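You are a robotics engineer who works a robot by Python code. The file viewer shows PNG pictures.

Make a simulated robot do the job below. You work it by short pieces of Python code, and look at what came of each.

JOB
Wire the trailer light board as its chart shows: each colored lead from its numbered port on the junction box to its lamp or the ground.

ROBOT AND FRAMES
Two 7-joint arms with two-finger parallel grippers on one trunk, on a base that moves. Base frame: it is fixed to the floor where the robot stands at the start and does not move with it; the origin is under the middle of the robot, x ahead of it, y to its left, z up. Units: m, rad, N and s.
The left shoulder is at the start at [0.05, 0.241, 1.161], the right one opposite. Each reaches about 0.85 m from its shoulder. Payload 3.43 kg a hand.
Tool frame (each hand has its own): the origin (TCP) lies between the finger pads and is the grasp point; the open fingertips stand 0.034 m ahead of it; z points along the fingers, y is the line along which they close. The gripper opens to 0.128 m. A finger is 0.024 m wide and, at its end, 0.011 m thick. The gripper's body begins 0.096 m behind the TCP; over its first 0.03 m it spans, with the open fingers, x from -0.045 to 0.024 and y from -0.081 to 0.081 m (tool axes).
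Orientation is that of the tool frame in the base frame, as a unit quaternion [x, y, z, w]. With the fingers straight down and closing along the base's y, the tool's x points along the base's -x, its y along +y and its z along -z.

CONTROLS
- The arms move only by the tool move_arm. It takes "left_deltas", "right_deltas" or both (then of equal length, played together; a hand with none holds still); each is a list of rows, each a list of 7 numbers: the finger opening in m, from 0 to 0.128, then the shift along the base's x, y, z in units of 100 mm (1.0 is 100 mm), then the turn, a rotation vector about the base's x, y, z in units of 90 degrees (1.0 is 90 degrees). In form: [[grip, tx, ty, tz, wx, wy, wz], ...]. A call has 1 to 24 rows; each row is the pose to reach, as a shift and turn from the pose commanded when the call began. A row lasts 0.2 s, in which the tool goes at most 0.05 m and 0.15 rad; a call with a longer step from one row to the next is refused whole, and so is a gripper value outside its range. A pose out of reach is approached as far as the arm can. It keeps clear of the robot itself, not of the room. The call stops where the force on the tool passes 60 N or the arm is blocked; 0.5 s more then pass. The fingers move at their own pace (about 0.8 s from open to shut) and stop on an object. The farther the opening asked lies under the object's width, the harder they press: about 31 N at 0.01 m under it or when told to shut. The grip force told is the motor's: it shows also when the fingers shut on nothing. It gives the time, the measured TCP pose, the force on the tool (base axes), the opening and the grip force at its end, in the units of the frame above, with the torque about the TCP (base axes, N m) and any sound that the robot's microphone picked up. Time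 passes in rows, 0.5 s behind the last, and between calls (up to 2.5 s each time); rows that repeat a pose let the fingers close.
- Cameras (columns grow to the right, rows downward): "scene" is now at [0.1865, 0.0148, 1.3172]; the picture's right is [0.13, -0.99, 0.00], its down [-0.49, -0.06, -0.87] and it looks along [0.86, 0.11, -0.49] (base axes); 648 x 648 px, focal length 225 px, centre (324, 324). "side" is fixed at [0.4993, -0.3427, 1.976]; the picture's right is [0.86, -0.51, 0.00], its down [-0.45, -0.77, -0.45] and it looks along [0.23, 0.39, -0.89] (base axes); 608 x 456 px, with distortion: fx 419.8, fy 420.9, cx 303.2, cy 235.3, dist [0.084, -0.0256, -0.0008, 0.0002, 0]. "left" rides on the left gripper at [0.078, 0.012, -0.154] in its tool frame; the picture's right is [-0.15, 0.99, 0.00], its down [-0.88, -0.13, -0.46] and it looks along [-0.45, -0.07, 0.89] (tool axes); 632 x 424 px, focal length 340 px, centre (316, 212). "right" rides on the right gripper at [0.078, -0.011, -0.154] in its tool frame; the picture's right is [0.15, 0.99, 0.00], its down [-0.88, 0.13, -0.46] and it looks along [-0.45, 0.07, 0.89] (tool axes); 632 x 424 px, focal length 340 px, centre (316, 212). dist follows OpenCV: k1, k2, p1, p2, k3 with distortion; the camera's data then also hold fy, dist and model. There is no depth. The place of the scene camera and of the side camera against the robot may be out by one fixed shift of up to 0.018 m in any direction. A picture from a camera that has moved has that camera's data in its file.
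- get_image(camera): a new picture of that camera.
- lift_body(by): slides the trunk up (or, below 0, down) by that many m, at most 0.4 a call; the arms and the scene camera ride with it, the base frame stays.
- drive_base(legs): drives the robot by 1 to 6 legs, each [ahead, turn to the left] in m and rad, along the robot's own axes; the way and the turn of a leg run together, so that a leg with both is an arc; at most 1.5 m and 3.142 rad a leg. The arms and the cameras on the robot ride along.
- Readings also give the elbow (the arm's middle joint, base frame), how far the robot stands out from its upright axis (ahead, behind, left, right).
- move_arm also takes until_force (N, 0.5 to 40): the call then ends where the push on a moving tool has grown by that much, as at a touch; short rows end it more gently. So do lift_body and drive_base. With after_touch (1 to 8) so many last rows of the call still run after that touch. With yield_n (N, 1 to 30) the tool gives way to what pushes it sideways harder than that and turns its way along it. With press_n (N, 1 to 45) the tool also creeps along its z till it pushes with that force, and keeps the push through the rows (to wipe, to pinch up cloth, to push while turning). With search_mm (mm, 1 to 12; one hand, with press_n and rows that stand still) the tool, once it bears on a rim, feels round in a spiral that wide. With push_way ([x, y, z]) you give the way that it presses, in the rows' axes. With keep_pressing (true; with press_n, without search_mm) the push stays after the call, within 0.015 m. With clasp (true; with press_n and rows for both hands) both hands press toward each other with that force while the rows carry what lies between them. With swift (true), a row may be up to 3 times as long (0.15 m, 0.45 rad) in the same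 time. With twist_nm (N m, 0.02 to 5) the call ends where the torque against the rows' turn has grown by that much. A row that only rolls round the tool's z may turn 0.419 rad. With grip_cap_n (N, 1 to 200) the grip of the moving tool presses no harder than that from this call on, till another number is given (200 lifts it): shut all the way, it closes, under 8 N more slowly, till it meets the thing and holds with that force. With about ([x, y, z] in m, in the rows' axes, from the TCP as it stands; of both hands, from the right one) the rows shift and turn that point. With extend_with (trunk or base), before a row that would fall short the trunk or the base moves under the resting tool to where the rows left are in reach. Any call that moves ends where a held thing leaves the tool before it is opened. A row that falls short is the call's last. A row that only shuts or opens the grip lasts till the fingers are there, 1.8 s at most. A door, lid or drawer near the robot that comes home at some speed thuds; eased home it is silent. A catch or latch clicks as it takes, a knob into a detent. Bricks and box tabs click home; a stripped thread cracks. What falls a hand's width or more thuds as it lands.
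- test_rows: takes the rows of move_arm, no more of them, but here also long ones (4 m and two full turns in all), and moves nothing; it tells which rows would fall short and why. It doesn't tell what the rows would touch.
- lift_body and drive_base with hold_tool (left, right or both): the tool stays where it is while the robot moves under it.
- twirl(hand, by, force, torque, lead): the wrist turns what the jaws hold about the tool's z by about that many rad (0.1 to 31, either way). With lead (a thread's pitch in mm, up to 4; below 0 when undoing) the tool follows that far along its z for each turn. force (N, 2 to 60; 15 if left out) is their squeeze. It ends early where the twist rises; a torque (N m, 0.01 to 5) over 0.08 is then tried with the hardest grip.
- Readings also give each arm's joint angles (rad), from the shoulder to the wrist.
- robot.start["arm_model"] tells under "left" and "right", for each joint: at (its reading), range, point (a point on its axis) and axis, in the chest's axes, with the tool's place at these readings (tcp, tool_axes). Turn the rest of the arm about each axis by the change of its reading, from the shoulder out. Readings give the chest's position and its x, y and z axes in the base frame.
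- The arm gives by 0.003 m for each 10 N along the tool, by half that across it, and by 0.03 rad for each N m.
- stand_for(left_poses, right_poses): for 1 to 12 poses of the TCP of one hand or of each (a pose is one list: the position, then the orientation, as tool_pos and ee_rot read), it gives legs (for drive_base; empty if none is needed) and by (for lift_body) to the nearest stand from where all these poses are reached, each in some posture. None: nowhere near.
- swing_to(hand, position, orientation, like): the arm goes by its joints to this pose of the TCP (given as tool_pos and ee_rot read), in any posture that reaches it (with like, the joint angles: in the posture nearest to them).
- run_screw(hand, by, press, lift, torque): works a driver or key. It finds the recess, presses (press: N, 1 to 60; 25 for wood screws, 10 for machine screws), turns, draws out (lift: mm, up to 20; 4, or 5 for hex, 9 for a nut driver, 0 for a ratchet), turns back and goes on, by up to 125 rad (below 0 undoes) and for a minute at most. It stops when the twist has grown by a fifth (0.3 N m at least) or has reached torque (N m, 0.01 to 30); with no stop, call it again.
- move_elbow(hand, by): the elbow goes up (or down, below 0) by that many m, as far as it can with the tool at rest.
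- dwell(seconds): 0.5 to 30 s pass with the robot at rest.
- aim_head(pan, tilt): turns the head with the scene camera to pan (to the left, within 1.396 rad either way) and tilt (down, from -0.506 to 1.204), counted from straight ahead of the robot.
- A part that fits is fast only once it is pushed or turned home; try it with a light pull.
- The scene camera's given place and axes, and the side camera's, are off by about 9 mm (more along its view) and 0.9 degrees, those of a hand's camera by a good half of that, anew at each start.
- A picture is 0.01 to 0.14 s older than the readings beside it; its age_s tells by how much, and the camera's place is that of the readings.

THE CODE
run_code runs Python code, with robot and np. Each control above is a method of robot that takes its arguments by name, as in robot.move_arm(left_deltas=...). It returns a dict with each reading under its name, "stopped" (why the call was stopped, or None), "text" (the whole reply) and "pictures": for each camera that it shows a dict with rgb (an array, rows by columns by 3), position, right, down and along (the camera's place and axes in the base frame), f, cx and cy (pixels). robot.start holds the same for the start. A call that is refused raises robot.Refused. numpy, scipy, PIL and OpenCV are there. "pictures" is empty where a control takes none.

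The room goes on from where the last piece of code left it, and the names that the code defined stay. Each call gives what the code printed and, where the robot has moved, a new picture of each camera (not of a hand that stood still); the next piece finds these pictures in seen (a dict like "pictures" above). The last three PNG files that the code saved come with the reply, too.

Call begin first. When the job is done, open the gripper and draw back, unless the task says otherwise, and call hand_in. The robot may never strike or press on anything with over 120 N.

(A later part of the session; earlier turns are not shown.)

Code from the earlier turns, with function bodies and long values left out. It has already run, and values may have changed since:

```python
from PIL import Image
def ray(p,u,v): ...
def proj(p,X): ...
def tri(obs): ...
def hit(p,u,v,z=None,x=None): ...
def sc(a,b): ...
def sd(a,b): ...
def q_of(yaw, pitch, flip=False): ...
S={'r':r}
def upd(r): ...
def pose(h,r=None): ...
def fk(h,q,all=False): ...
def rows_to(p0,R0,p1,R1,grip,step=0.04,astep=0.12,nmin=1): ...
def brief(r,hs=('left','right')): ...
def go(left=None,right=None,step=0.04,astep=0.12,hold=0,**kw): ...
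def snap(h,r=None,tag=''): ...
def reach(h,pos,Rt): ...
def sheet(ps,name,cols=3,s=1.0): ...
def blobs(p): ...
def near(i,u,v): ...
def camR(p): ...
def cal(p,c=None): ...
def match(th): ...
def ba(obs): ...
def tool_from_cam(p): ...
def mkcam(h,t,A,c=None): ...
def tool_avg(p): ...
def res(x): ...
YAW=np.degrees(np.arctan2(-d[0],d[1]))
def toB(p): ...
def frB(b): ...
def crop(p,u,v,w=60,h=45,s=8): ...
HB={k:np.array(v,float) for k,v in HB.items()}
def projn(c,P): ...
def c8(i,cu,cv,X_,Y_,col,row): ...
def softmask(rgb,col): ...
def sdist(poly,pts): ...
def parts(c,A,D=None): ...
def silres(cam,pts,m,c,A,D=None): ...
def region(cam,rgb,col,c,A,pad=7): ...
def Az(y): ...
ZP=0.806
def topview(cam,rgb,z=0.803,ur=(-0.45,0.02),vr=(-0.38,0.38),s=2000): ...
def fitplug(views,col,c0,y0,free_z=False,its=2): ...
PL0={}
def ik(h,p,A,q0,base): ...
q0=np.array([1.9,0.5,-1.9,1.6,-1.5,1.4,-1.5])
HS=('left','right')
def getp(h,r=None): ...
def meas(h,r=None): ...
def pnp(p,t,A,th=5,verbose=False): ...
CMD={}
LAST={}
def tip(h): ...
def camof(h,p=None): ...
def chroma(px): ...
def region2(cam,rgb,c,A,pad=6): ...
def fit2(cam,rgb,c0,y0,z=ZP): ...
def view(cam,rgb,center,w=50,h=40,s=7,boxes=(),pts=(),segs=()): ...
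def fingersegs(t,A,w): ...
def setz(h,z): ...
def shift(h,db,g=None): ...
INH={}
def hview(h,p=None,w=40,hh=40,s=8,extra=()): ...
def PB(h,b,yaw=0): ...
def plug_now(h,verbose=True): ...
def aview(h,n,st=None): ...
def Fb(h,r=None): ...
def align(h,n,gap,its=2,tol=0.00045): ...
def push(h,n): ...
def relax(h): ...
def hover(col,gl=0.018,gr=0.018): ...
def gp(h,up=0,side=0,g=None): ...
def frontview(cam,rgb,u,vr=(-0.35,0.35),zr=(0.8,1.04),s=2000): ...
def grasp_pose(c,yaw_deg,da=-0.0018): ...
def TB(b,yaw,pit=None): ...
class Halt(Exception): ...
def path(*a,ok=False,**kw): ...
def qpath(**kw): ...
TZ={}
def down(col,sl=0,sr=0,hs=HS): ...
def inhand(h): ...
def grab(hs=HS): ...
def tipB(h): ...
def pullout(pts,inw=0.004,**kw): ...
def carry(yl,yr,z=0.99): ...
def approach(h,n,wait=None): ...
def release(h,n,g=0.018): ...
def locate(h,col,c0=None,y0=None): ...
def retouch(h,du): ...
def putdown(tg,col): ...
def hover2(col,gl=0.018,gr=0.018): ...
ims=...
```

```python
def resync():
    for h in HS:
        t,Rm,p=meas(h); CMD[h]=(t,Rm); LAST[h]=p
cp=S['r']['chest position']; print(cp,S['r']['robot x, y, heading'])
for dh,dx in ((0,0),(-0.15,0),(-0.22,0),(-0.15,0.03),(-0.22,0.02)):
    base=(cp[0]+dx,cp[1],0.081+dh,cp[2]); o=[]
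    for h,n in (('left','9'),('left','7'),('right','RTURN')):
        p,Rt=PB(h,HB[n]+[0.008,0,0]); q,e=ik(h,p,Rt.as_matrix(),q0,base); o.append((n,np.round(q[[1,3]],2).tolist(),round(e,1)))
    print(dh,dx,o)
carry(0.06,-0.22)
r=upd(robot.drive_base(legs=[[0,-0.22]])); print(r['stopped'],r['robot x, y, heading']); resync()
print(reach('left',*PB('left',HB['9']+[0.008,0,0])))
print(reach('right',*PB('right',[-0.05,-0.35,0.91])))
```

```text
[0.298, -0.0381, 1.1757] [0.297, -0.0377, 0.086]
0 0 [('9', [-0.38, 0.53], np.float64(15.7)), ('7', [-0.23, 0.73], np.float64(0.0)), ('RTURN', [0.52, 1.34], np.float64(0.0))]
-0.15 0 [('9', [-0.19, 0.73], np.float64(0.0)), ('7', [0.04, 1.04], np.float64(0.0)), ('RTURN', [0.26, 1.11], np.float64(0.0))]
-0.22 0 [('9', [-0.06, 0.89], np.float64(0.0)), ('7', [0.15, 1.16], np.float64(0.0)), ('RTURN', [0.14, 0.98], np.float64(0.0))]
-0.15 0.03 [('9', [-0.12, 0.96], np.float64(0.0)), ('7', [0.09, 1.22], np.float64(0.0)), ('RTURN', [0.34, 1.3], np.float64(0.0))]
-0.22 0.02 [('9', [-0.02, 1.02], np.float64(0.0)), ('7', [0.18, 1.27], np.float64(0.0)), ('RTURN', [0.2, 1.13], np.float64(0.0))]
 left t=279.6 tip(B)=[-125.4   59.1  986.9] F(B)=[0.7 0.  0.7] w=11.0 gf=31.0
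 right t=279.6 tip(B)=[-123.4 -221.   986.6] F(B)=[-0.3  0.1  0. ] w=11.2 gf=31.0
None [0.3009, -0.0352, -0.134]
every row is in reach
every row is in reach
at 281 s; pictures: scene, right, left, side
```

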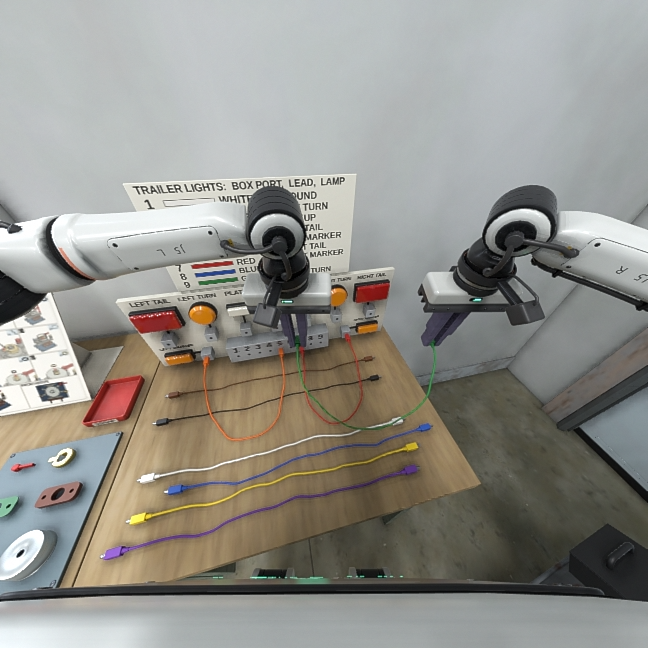

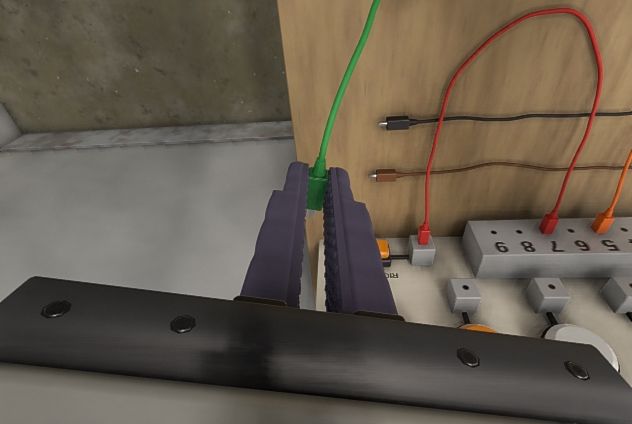

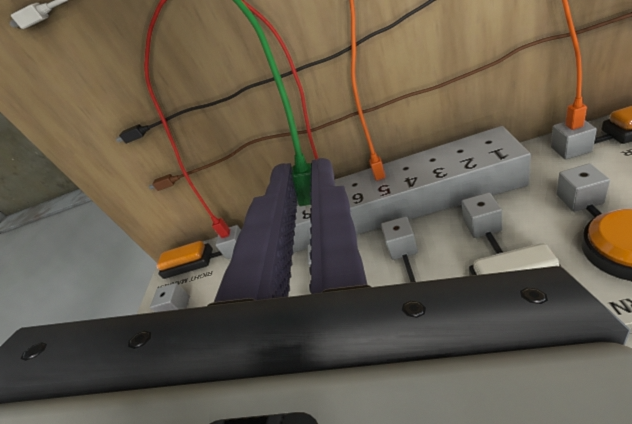

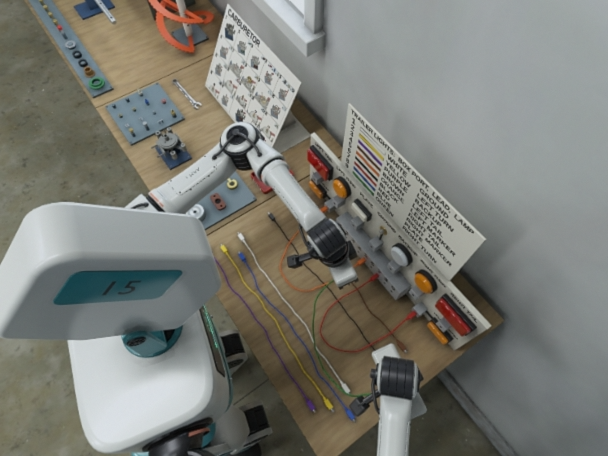

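```python
path(left=[PB('left',[-0.07,-0.12,0.97])],right=[PB('right',[-0.07,-0.345,1.0])],hold=0)
sheet(approach('left','9',[-0.05,-0.345,0.96]),'a.png',2)
```

```text
left t=282.6 tip(B)=[ -86.3 -121.1  966.5] F(B)=[ 0.6  0.1 -0.8] w=11.0 gf=30.6
 right t=282.6 tip(B)=[ -84.7 -347.2  997.2] F(B)=[ 0.9  0.3 -0.1] w=11.2 gf=30.7
 left t=285.8 tip(B)=[ -36.2 -120.4  834.6] F(B)=[ 0.1  0.2 -0.6] w=11.0 gf=31.2
  align 9 err mm [5.97 0.94 0.31] axis [ 1.    -0.003  0.005] 3
  align 9 err mm [-0.18  0.42  0.63] axis [ 1.    -0.001  0.003] 3
  align 9 err mm [-0.19 -0.44 -0.58] axis [ 1.    -0.002  0.004] 3
at 287 s; pictures: scene, right, left, side, a.png
```

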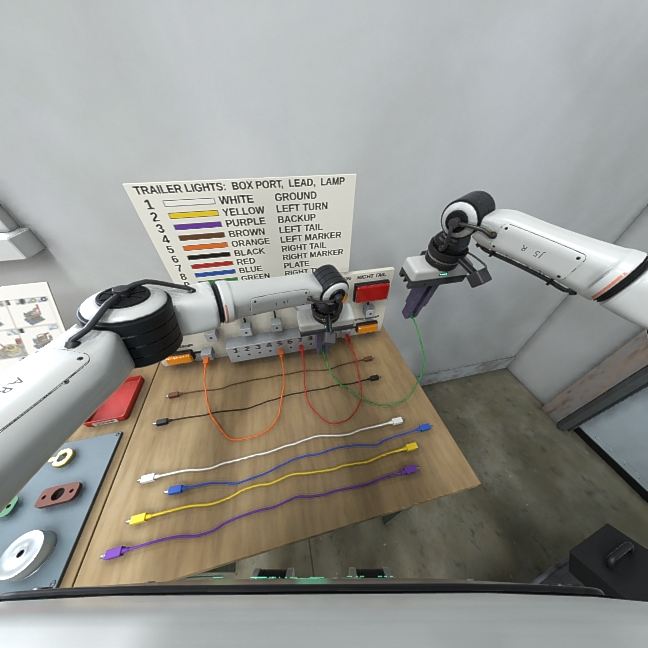

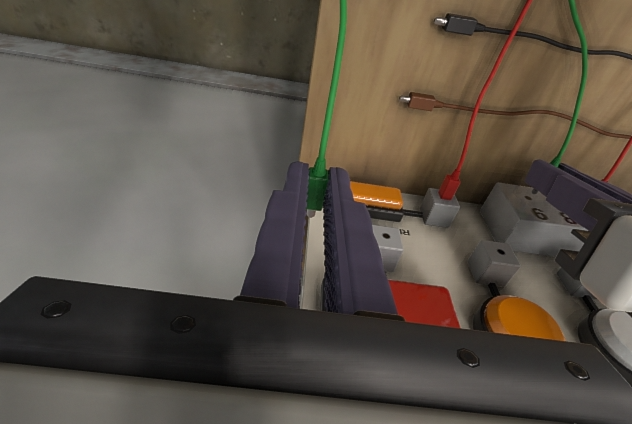

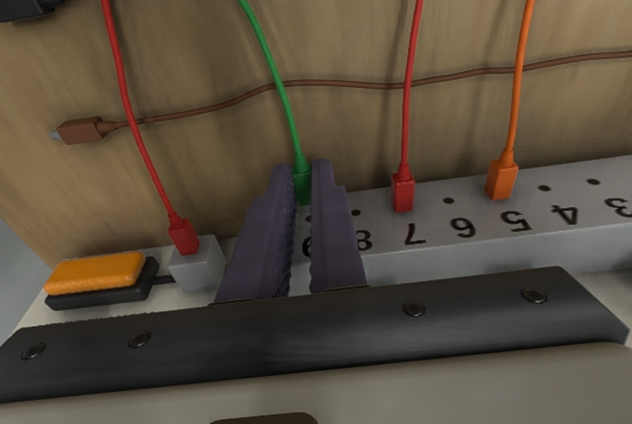

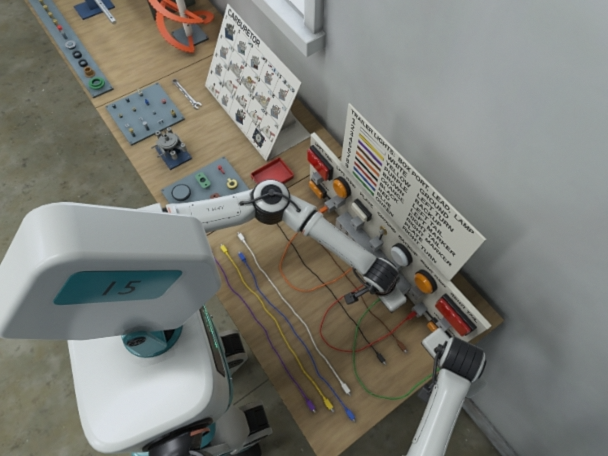

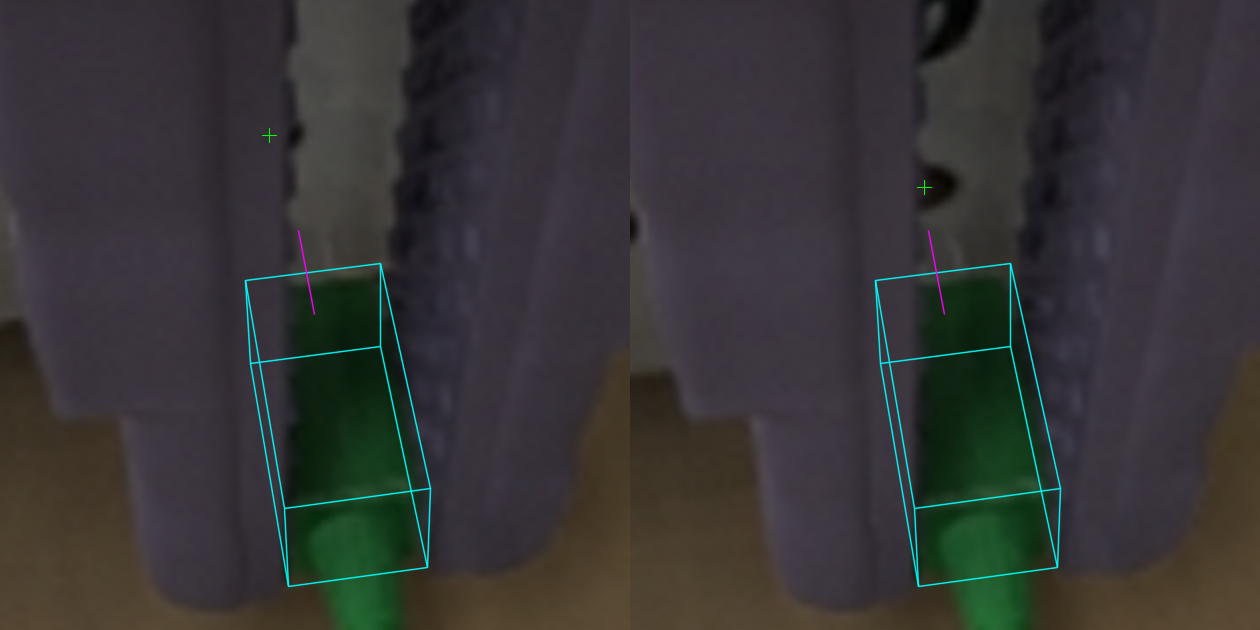

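```python
ok=push('left','9'); print('snap',ok)
ims=[aview('left','9')]
if ok:
    ims.append(release('left','9'))
    path(left=[TB([-0.09,-0.06,0.97],0),TB([-0.11,0.12,1.0],0)])
    path(right=[PB('right',[-0.045,-0.2,0.97])],step=0.015,hold=0)
    ims+=approach('right','RTURN')
sheet(ims,'a.png',2)
```

```text
[">> ['heard: snap']"]
    ([-12.4, 0.3, 0.4], [0.1, -0.3, 0.1])
    ([-10.4, 0.7, 0.4], [-0.5, 0.0, -0.1])
    ([-8.8, 0.5, -0.1], [-0.7, -2.1, -2.0])
    ([-8.3, 0.1, -0.6], [-3.2, -3.4, -2.2])
    ([-6.0, -0.1, -0.5], [-3.8, -2.6, -2.3])
    ([-5.0, -0.1, -0.7], [-5.4, -3.7, -3.1])
    ([-4.9, -0.2, -0.2], [-6.3, -2.5, -3.6])
    ([-3.8, -0.2, -0.4], [-8.6, -1.3, -2.3])
    ([-1.1, -0.1, -0.8], [-8.2, -2.5, -1.3])
    ([0.7, -0.2, -0.6], [-8.1, -2.3, -2.9])
    ([0.7, -0.2, -0.4], [-12.3, -1.9, -1.4])
snap True
  pull test [-0.3 -2.7 -2.2] [ 3.4 -3.8 -2.8] moved [-0.1 -0.   0. ]
 left t=306.6 tip(B)=[ -53.4 -119.4  895.2] F(B)=[1.  0.1 0.8] w=17.9 gf=0.0
 left t=309.4 tip(B)=[-110.1  118.3 1000.6] F(B)=[ 0.1 -0.2 -0.8] w=17.9 gf=0.1
 right t=311.7 tip(B)=[ -57.9 -202.1  967.6] F(B)=[-0.1 -0.3 -0.8] w=11.2 gf=30.6
 right t=314.4 tip(B)=[ -24.1 -172.6  908.9] F(B)=[0.2 0.5 0. ] w=11.2 gf=30.8
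  align RTURN err mm [ 5.68  0.62 -0.7 ] axis [ 1.    -0.002 -0.   ] 8
  align RTURN err mm [0.07 0.12 0.69] axis [ 1.    -0.001 -0.   ] 7
  align RTURN err mm [-0.05  0.02 -0.38] axis [ 1.    -0.002 -0.   ] 7
at 316 s; pictures: scene, right, left, side, a.png
```

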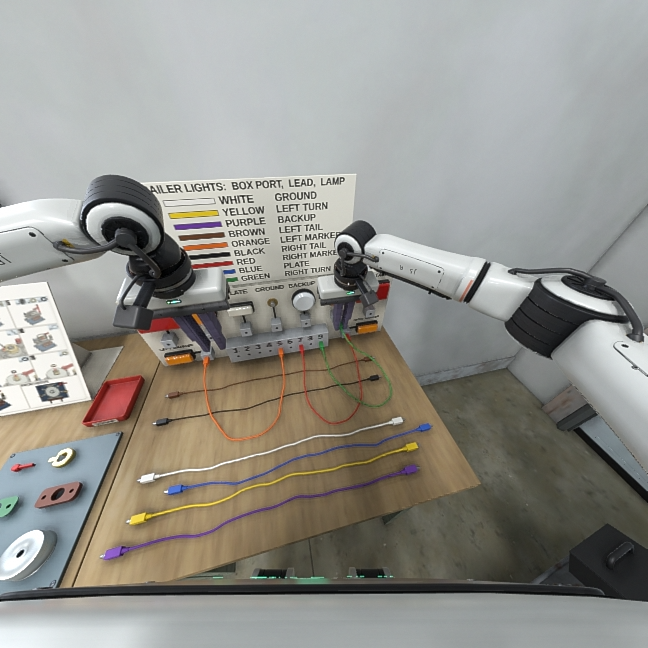

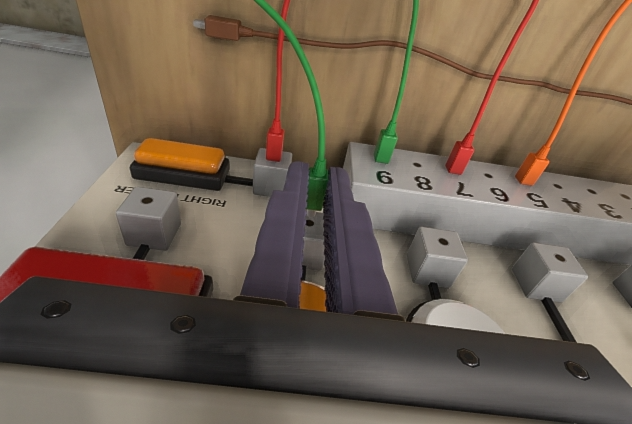

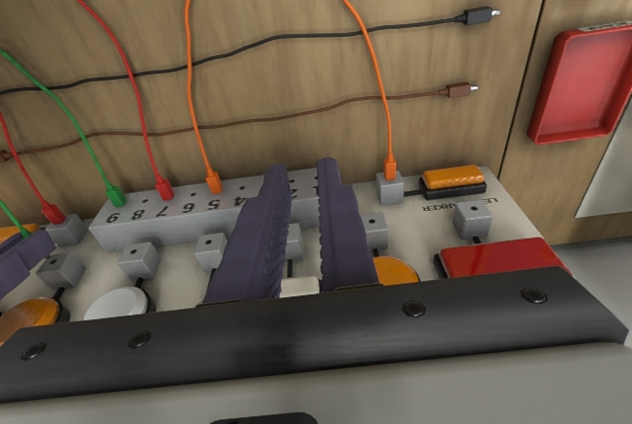

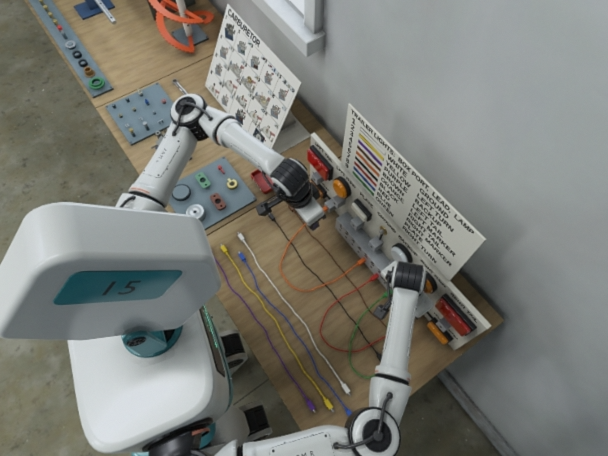

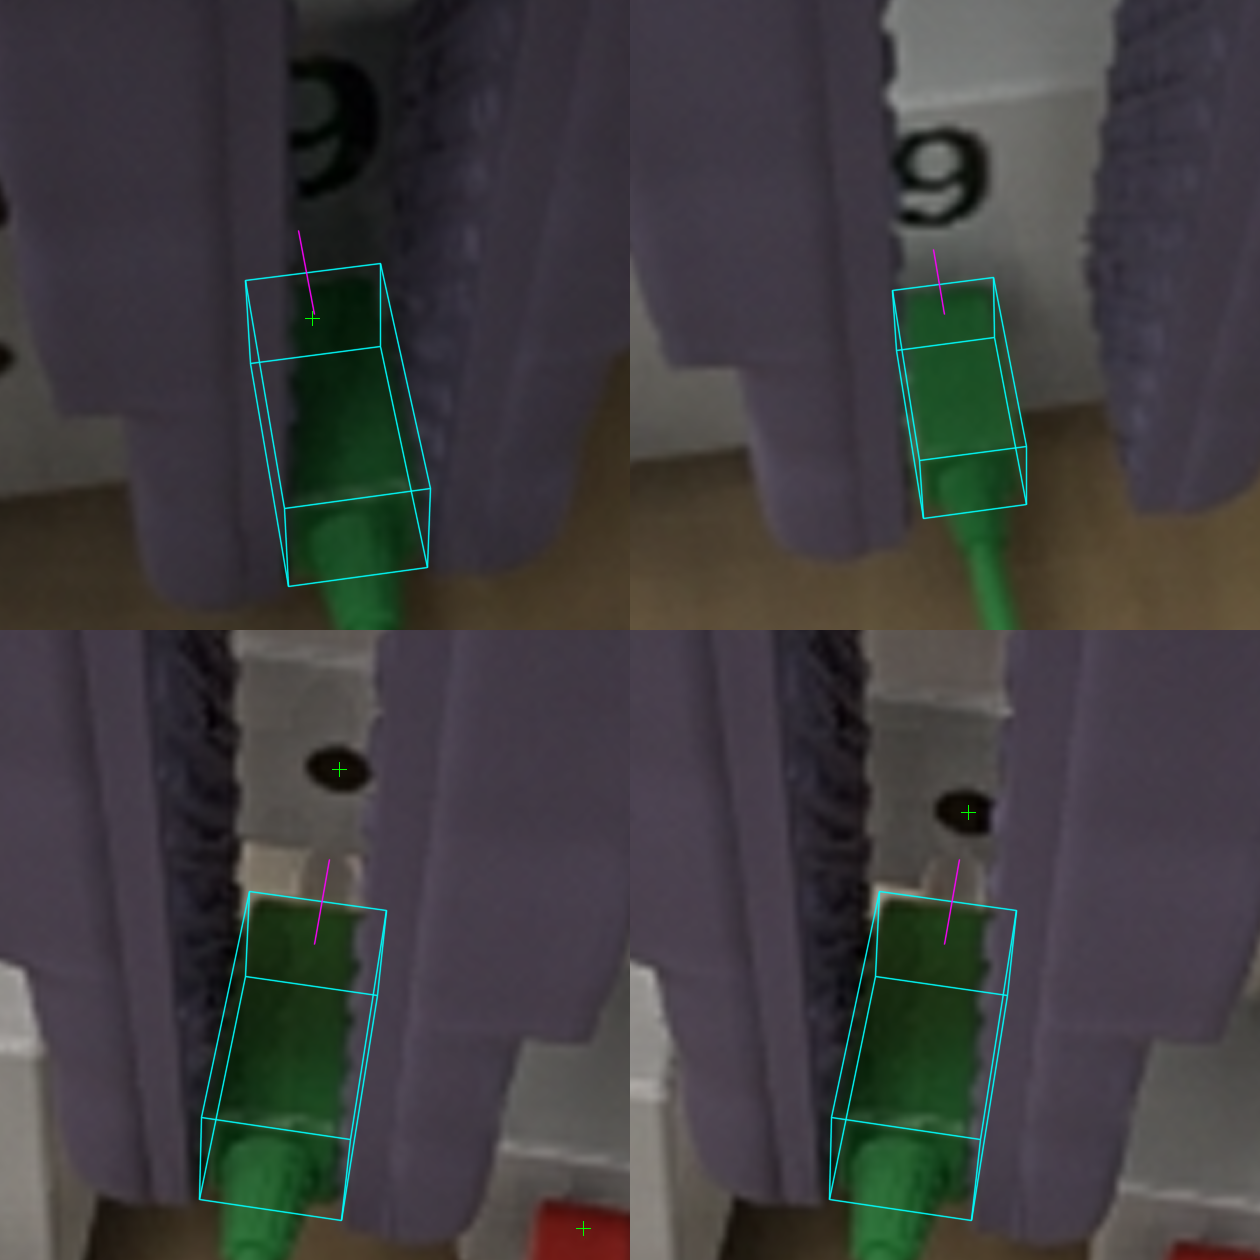

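```python
path(right=[shift('right',[-0.03,0,0.01]),PB('right',[-0.07,-0.17,1.08]),PB('right',[-0.07,-0.115,1.08])],left=[TB([-0.12,0.16,1.0],0),TB([-0.13,0.2,1.0],0),TB([-0.13,0.22,1.0],0)],step=0.02,hold=3)
path(right=[PB('right',[-0.06,-0.115,0.95])],step=0.015,hold=2)
path(right=[PB('right',[-0.04,-0.172,0.95])],step=0.015,hold=2)
```

```text
left t=319.7 tip(B)=[-129.2  220.4  999.5] F(B)=[0.3 0.5 0.3] w=17.9 gf=0.1
 right t=319.7 tip(B)=[ -83.  -116.4 1077.9] F(B)=[-0.7  0.1  0.3] w=11.2 gf=31.3
 right t=322.2 tip(B)=[ -72.9 -116.2  948.1] F(B)=[-0.  -0.4 -0.1] w=11.2 gf=30.9
 right t=323.8 tip(B)=[ -53.7 -172.5  946.4] F(B)=[-0.1 -0.9  0. ] w=11.2 gf=31.2
at 324 s; pictures: scene, right, left, side
```

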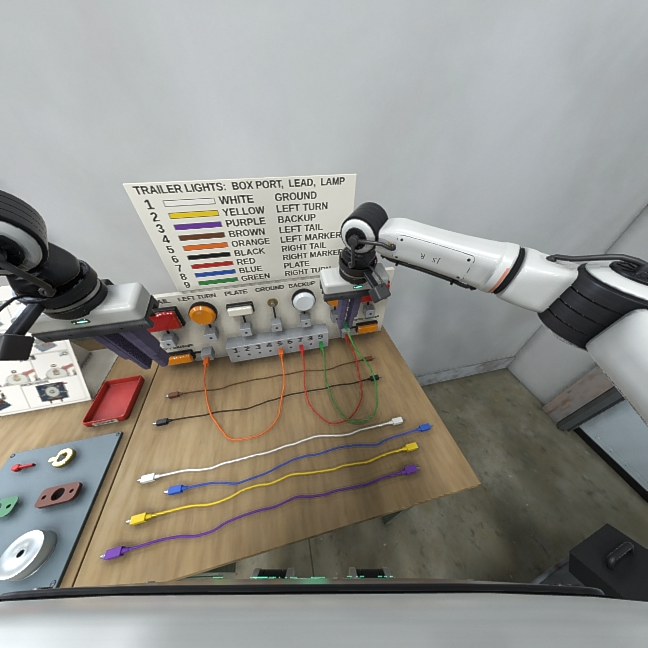

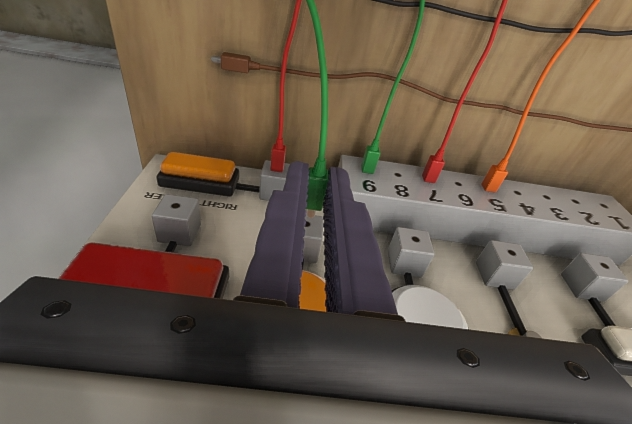

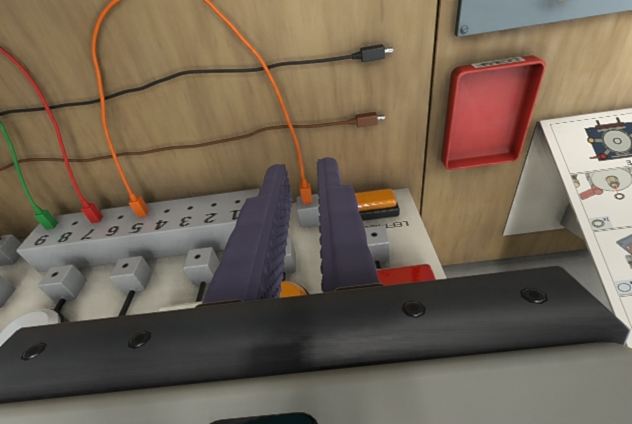

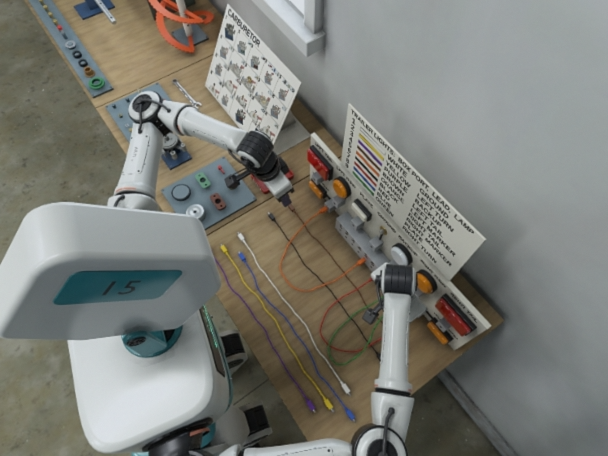

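```python
def finish(h,n,ims):
    ok=push(h,n); print('snap',ok); ims.append(aview(h,n))
    if ok: ims.append(release(h,n))
    sheet(ims,'a.png',2)
    if not ok: raise Halt('no snap')
ims=approach('right','RTURN'); finish('right','RTURN',ims)
path(right=[TB([-0.12,-0.25,1.02],0)],left=[TB([-0.13,0.16,1.02],0)])
```

```text
right t=326.1 tip(B)=[ -24.2 -173.5  908.7] F(B)=[-0.1  1.3  0.2] w=11.2 gf=31.4
  align RTURN err mm [ 5.98  1.09 -0.31] axis [ 1.    -0.002  0.   ] 9
  align RTURN err mm [ 0.   -0.41  0.02] axis [ 1.    -0.002  0.   ] 7
    [">> ['heard: snap']"]
    ([-12.1, 0.1, -0.5], [-0.1, -0.3, -0.3])
    ([-9.6, -0.2, -0.7], [0.1, -0.3, -0.6])
    ([-8.1, -0.0, -0.6], [-1.9, 0.5, -0.2])
    ([-6.9, -0.1, -0.6], [-3.5, 0.6, 0.4])
    ([-5.9, 0.0, -0.5], [-5.3, -0.6, 0.1])
    ([-4.9, -0.0, -0.5], [-8.3, -0.3, 0.4])
    ([-4.1, -0.0, -0.5], [-10.3, 0.0, 0.9])
    ([-1.0, -0.0, -0.5], [-8.1, -0.1, 0.8])
    ([0.0, -0.0, -0.5], [-8.9, -0.4, 0.8])
    ([0.0, -0.0, -0.5], [-14.0, -1.1, 1.6])
snap True
  pull test [ 1.4  0.2 -1.1] [ 4.  -0.6 -0.6] moved [-0.  0. -0.]
 right t=343.3 tip(B)=[ -41.7 -172.   968.7] F(B)=[ 0.   0.2 -0.2] w=18.1 gf=0.0
 left t=344.9 tip(B)=[-131.3  160.6 1020.2] F(B)=[-0.3 -0.4  0.7] w=17.9 gf=0.0
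 right t=344.9 tip(B)=[-119.5 -248.5 1019.7] F(B)=[-1.   0.7  0.2] w=18.1 gf=0.1
at 345 s; pictures: scene, right, left, side, a.png
```

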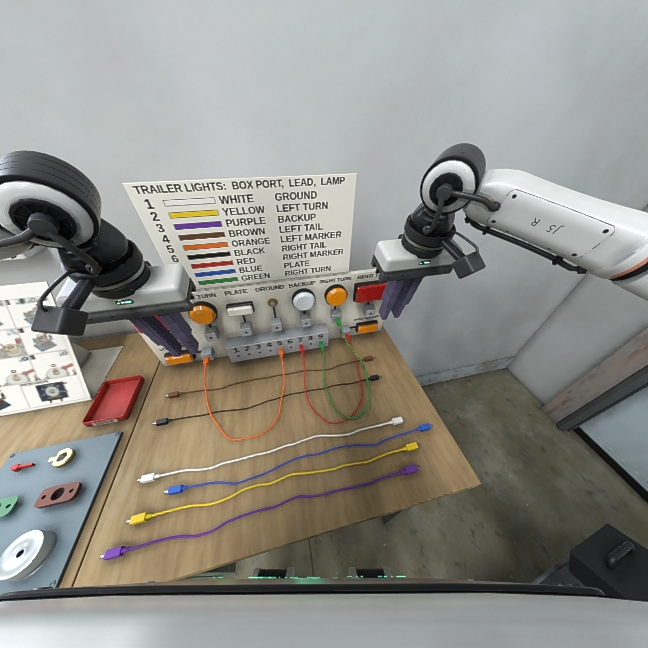

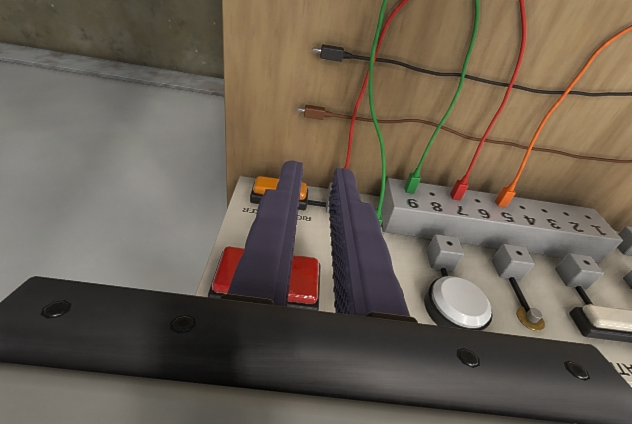

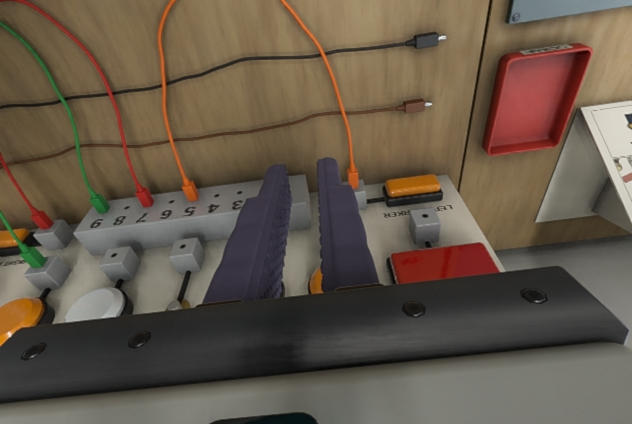

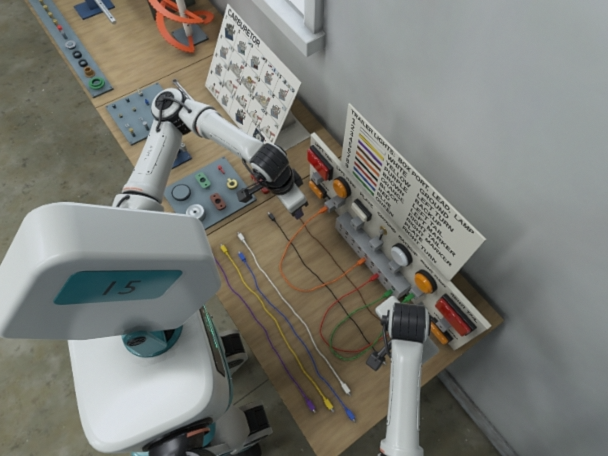

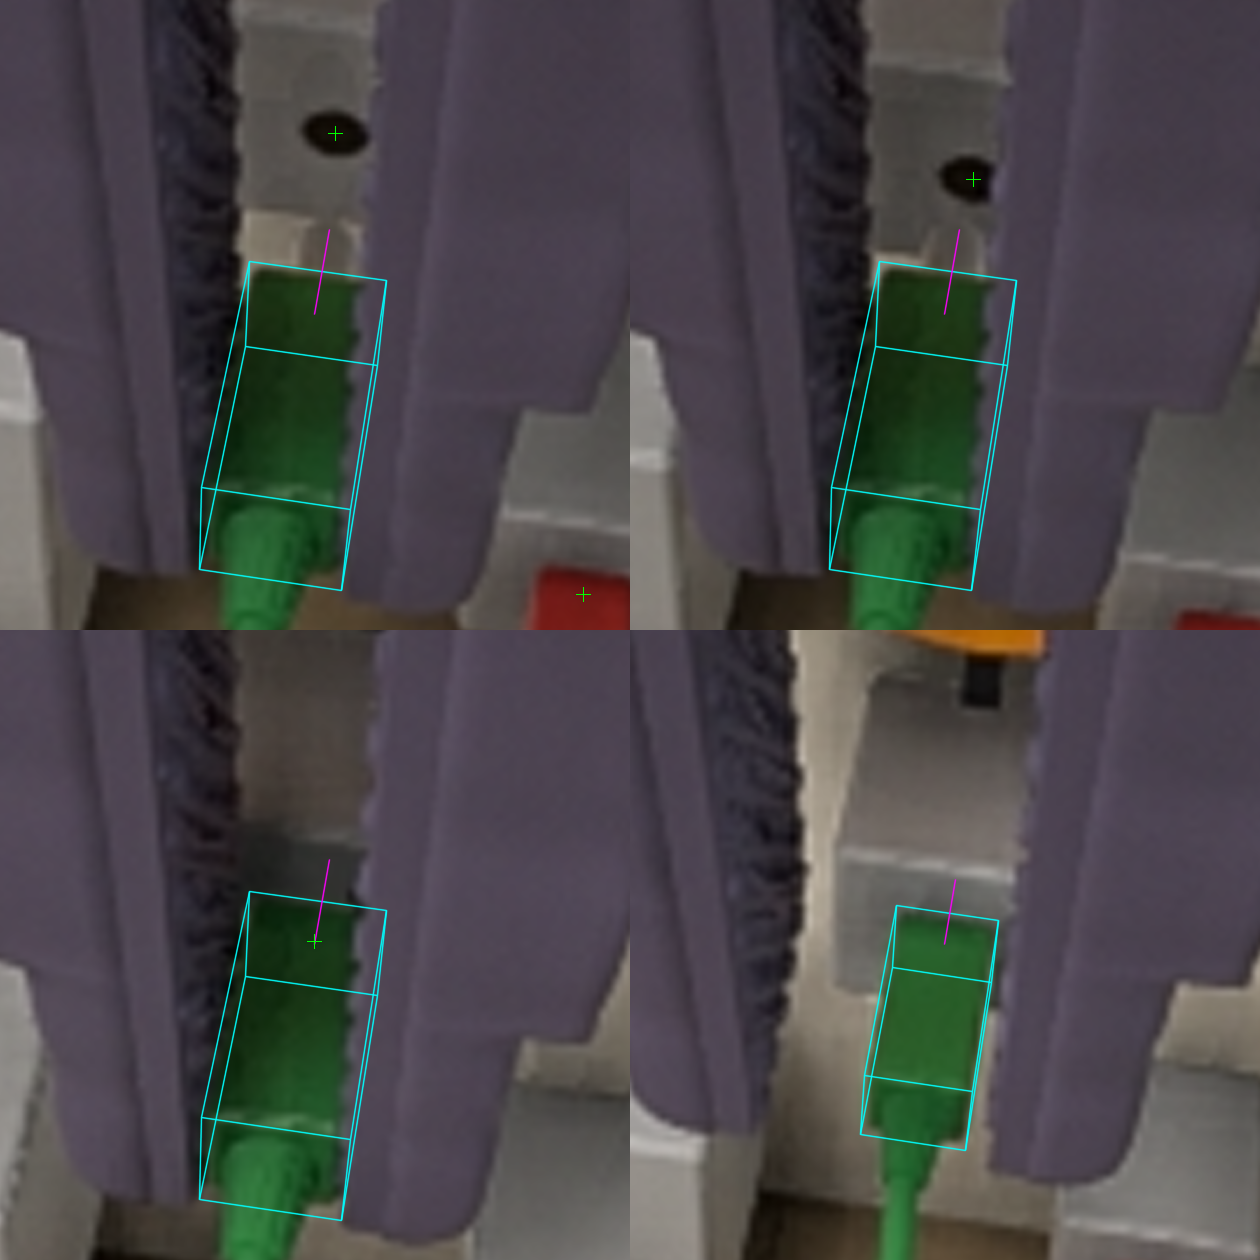

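```python
r=upd(robot.drive_base(legs=[[0,0.215]])); print(r['stopped'],r['robot x, y, heading']); resync()
cam=mkcam('right',np.zeros(3),np.eye(3))
for uv in [(37,277),(0,300),(596,345),(631,378)]:
    o,d=ray(cam,*uv); print(uv,'z=-.096',o+d*(-0.096-o[2])/d[2],'x=.024',o+d*(0.024-o[0])/d[0])
path(left=[TB([-0.14,0.27,1.02],45),TB([-0.12,0.285,0.97],90)],right=[TB([-0.14,-0.24,1.02],-45),TB([-0.12,-0.25,0.97],-90)])
s=robot.get_image(camera='scene')['pictures']['scene']
Image.fromarray(s['rgb']).crop((140,240,520,440)).resize((1520,800),Image.LANCZOS).save('a.png')
```

```text
None [0.3015, -0.0387, 0.074]
(37, 277) z=-.096 [ 0.0221 -0.0625 -0.096 ] x=.024 [ 0.024  -0.0607 -0.098 ]
(0, 300) z=-.096 [ 0.014  -0.0722 -0.096 ] x=.024 [ 0.024  -0.0623 -0.1052]
(596, 345) z=-.096 [ 0.0223  0.0666 -0.096 ] x=.024 [ 0.024   0.0642 -0.0978]
(631, 378) z=-.096 [ 0.0127  0.0816 -0.096 ] x=.024 [ 0.024   0.0655 -0.1063]
 left t=350.3 tip(B)=[-120.9  285.5  969.2] F(B)=[0.1 0.1 0.3] w=17.9 gf=0.0
 right t=350.3 tip(B)=[-119.7 -251.4  969.3] F(B)=[ 0.4  0.5 -0.4] w=18.1 gf=0.0
at 350 s; pictures: scene, right, left, side, a.png
```

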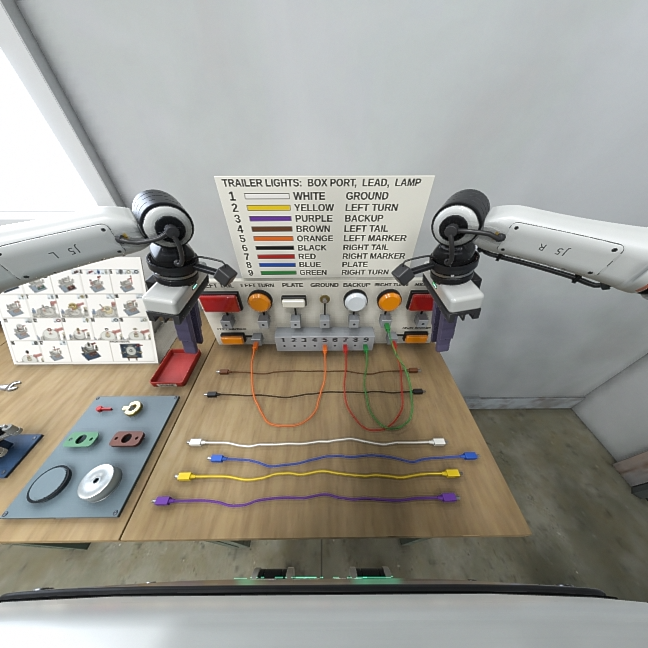

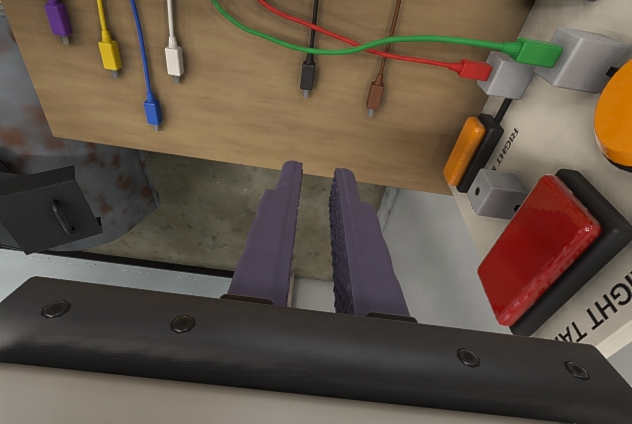

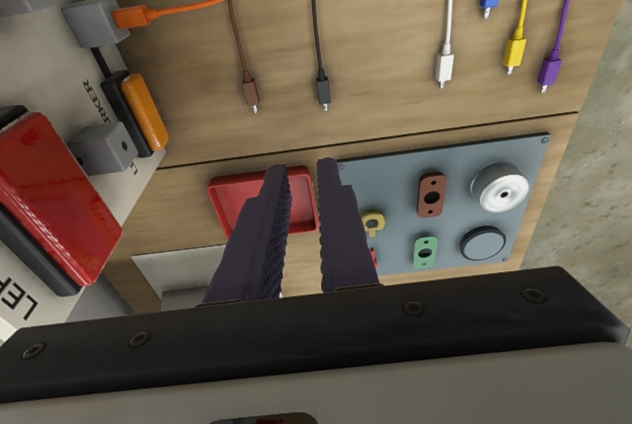

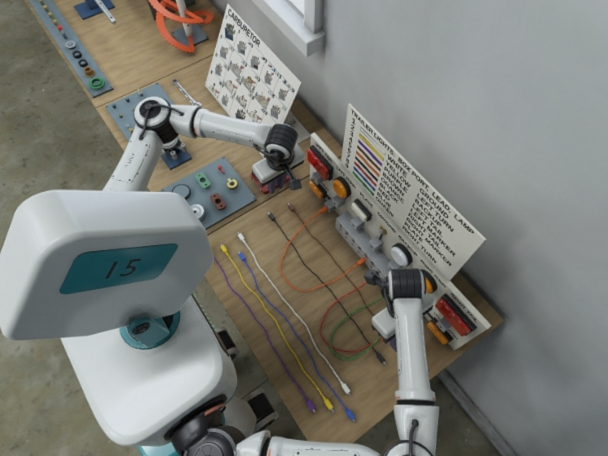

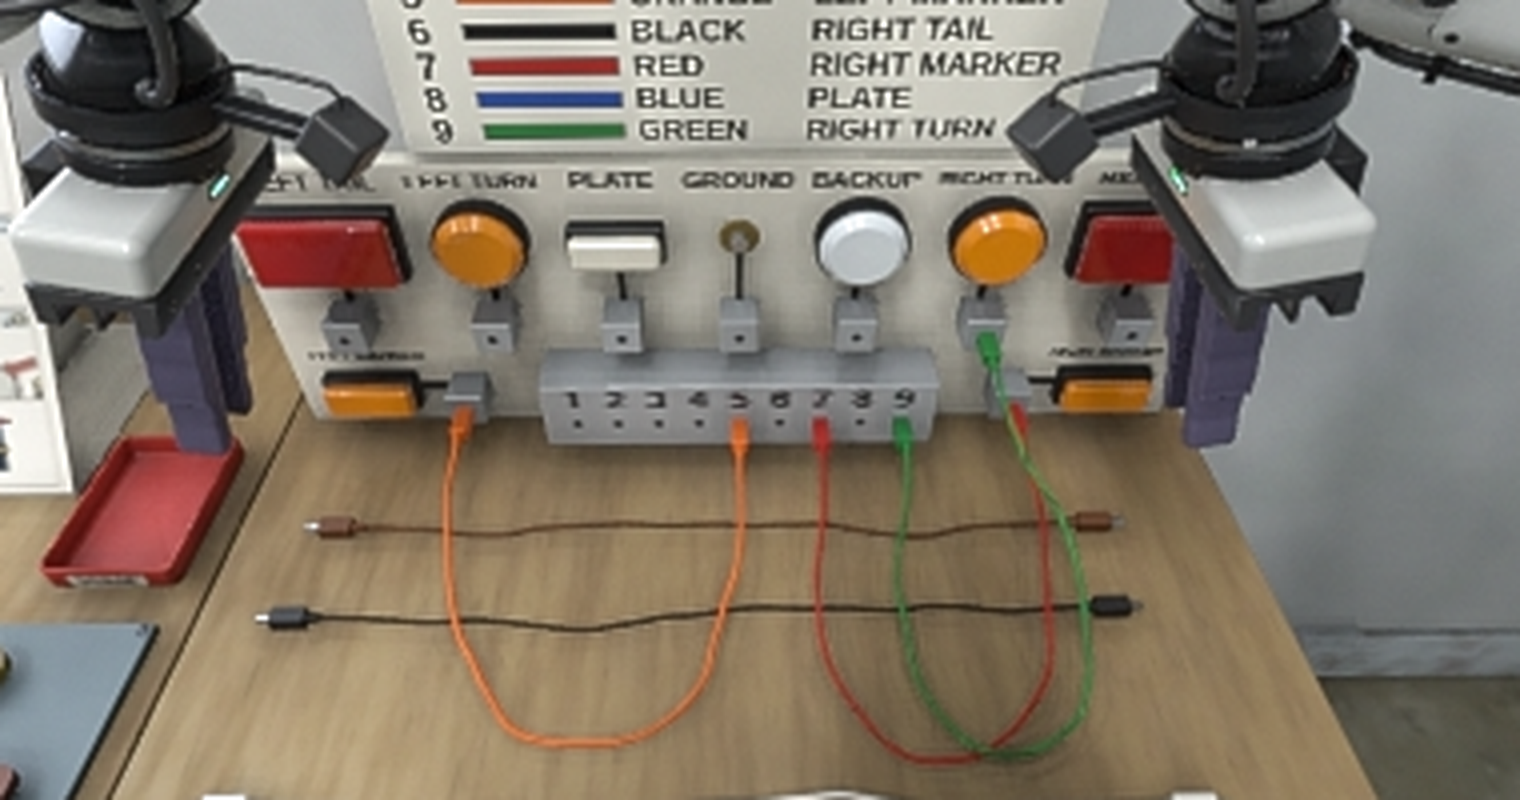

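```python
PL0['brown','L']=(frB([-0.0684,0.2865,ZP]),np.radians(YAW+89.5)); PL0['brown','R']=(frB([-0.0686,-0.2513,ZP]),np.radians(YAW-89))
path(left=[TB([-0.085,0.286,0.90],90)],right=[TB([-0.085,-0.252,0.90],-90)],step=0.015,hold=0,quiet=True)
path(left=[TB([-0.078,0.286,0.85],90),TB([-0.069,0.286,0.842],90)],right=[TB([-0.078,-0.252,0.85],-90),TB([-0.069,-0.252,0.842],-90)],step=0.005,hold=2,until_force=4)
sheet([locate(h,'brown') for h in HS],'a.png',2)
```

```text
left t=355.4 tip(B)=[-69.6 286.8 843. ] F(B)=[-0.2  0.3  0. ] w=17.9 gf=0.1
 right t=355.4 tip(B)=[ -68.9 -251.5  841.5] F(B)=[-0.5 -0.4 -0.7] w=18.1 gf=0.1
 fit left brown [-69.2 287.5 806. ] 90.0 0.147
 fit right brown [ -67.6 -252.3  806. ] -90.0 0.199
at 355 s; pictures: scene, right, left, side, a.png
```

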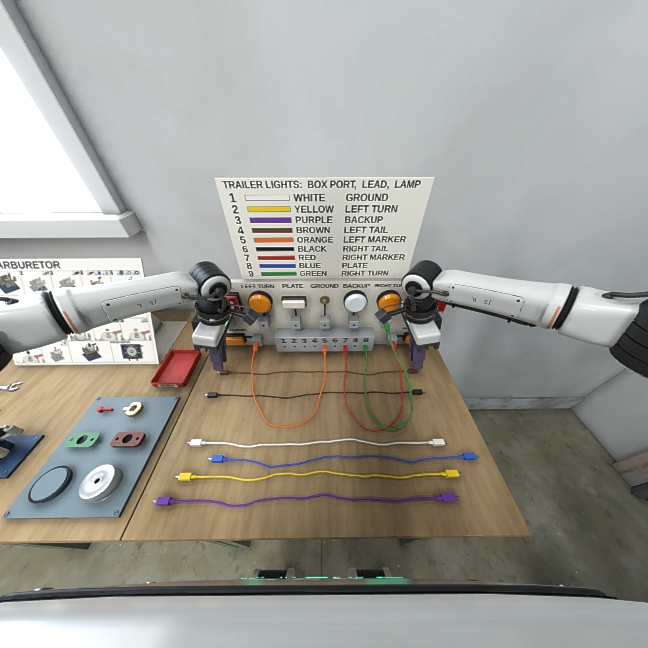

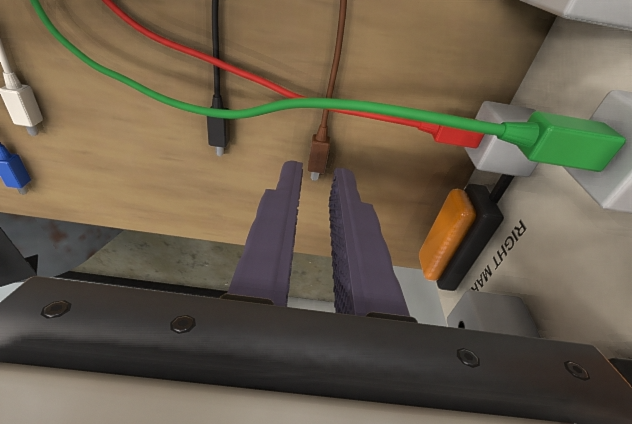

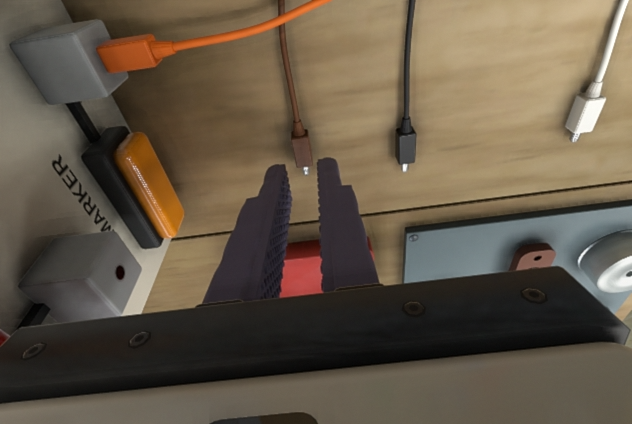

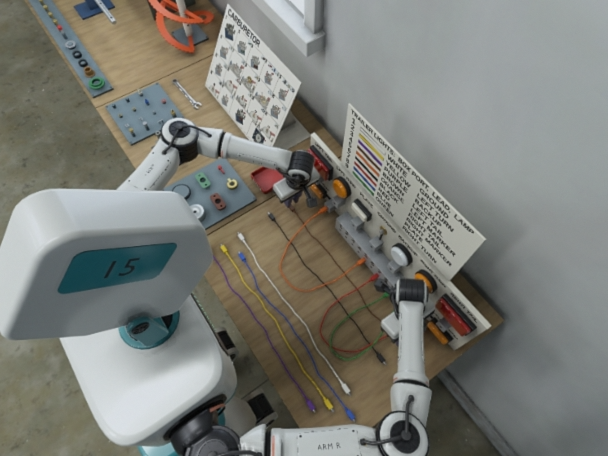

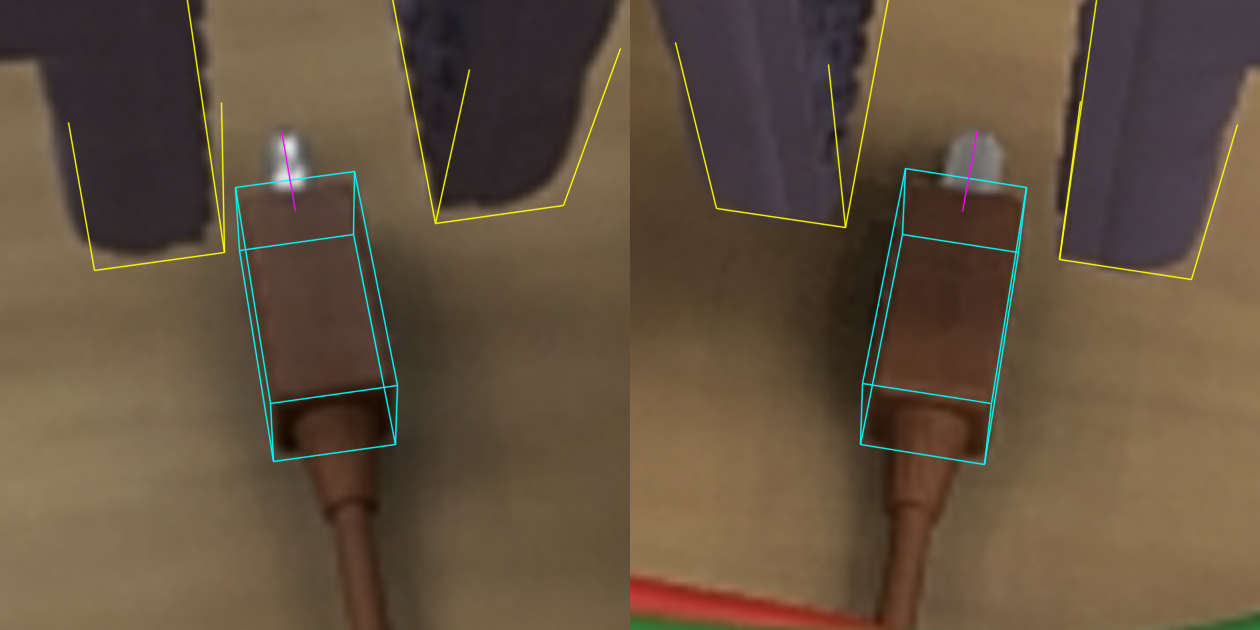

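```python
ims=down('brown',-0.0005,-0.0005)
if max(TZ.values())<0.8015: ims=grab()
sheet(ims,'a.png',2)
```

```text
fit left brown [-69.2 286.4 806. ] 89.6 0.125
 fit right brown [ -67.3 -252.4  806. ] -89.8 0.259
 touch left True corner z 799.8 [-0.1  0.4  0. ]
 touch right True corner z 799.6 [ 0.1 -0.9 -0.2]
 left t=365.5 tip(B)=[-68.6 284.7 802.5] F(B)=[ 0.2 -0.1 -0.2] w=10.8 gf=31.5
 right t=365.5 tip(B)=[ -68.9 -250.1  802.4] F(B)=[ 0.1 -0.   0.7] w=10.7 gf=31.2
 in hand left [-2.2542  0.3    31.2908]
 in hand right [-2.8302  0.8    31.3158]
 left t=368.4 tip(B)=[-71.6 279.8 824.2] F(B)=[-0.  -0.3 -0.6] w=10.8 gf=31.5
 right t=368.4 tip(B)=[ -72.5 -246.7  824.4] F(B)=[-0.9 -0.8 -0.5] w=10.7 gf=30.8
at 368 s; pictures: scene, right, left, side, a.png
```

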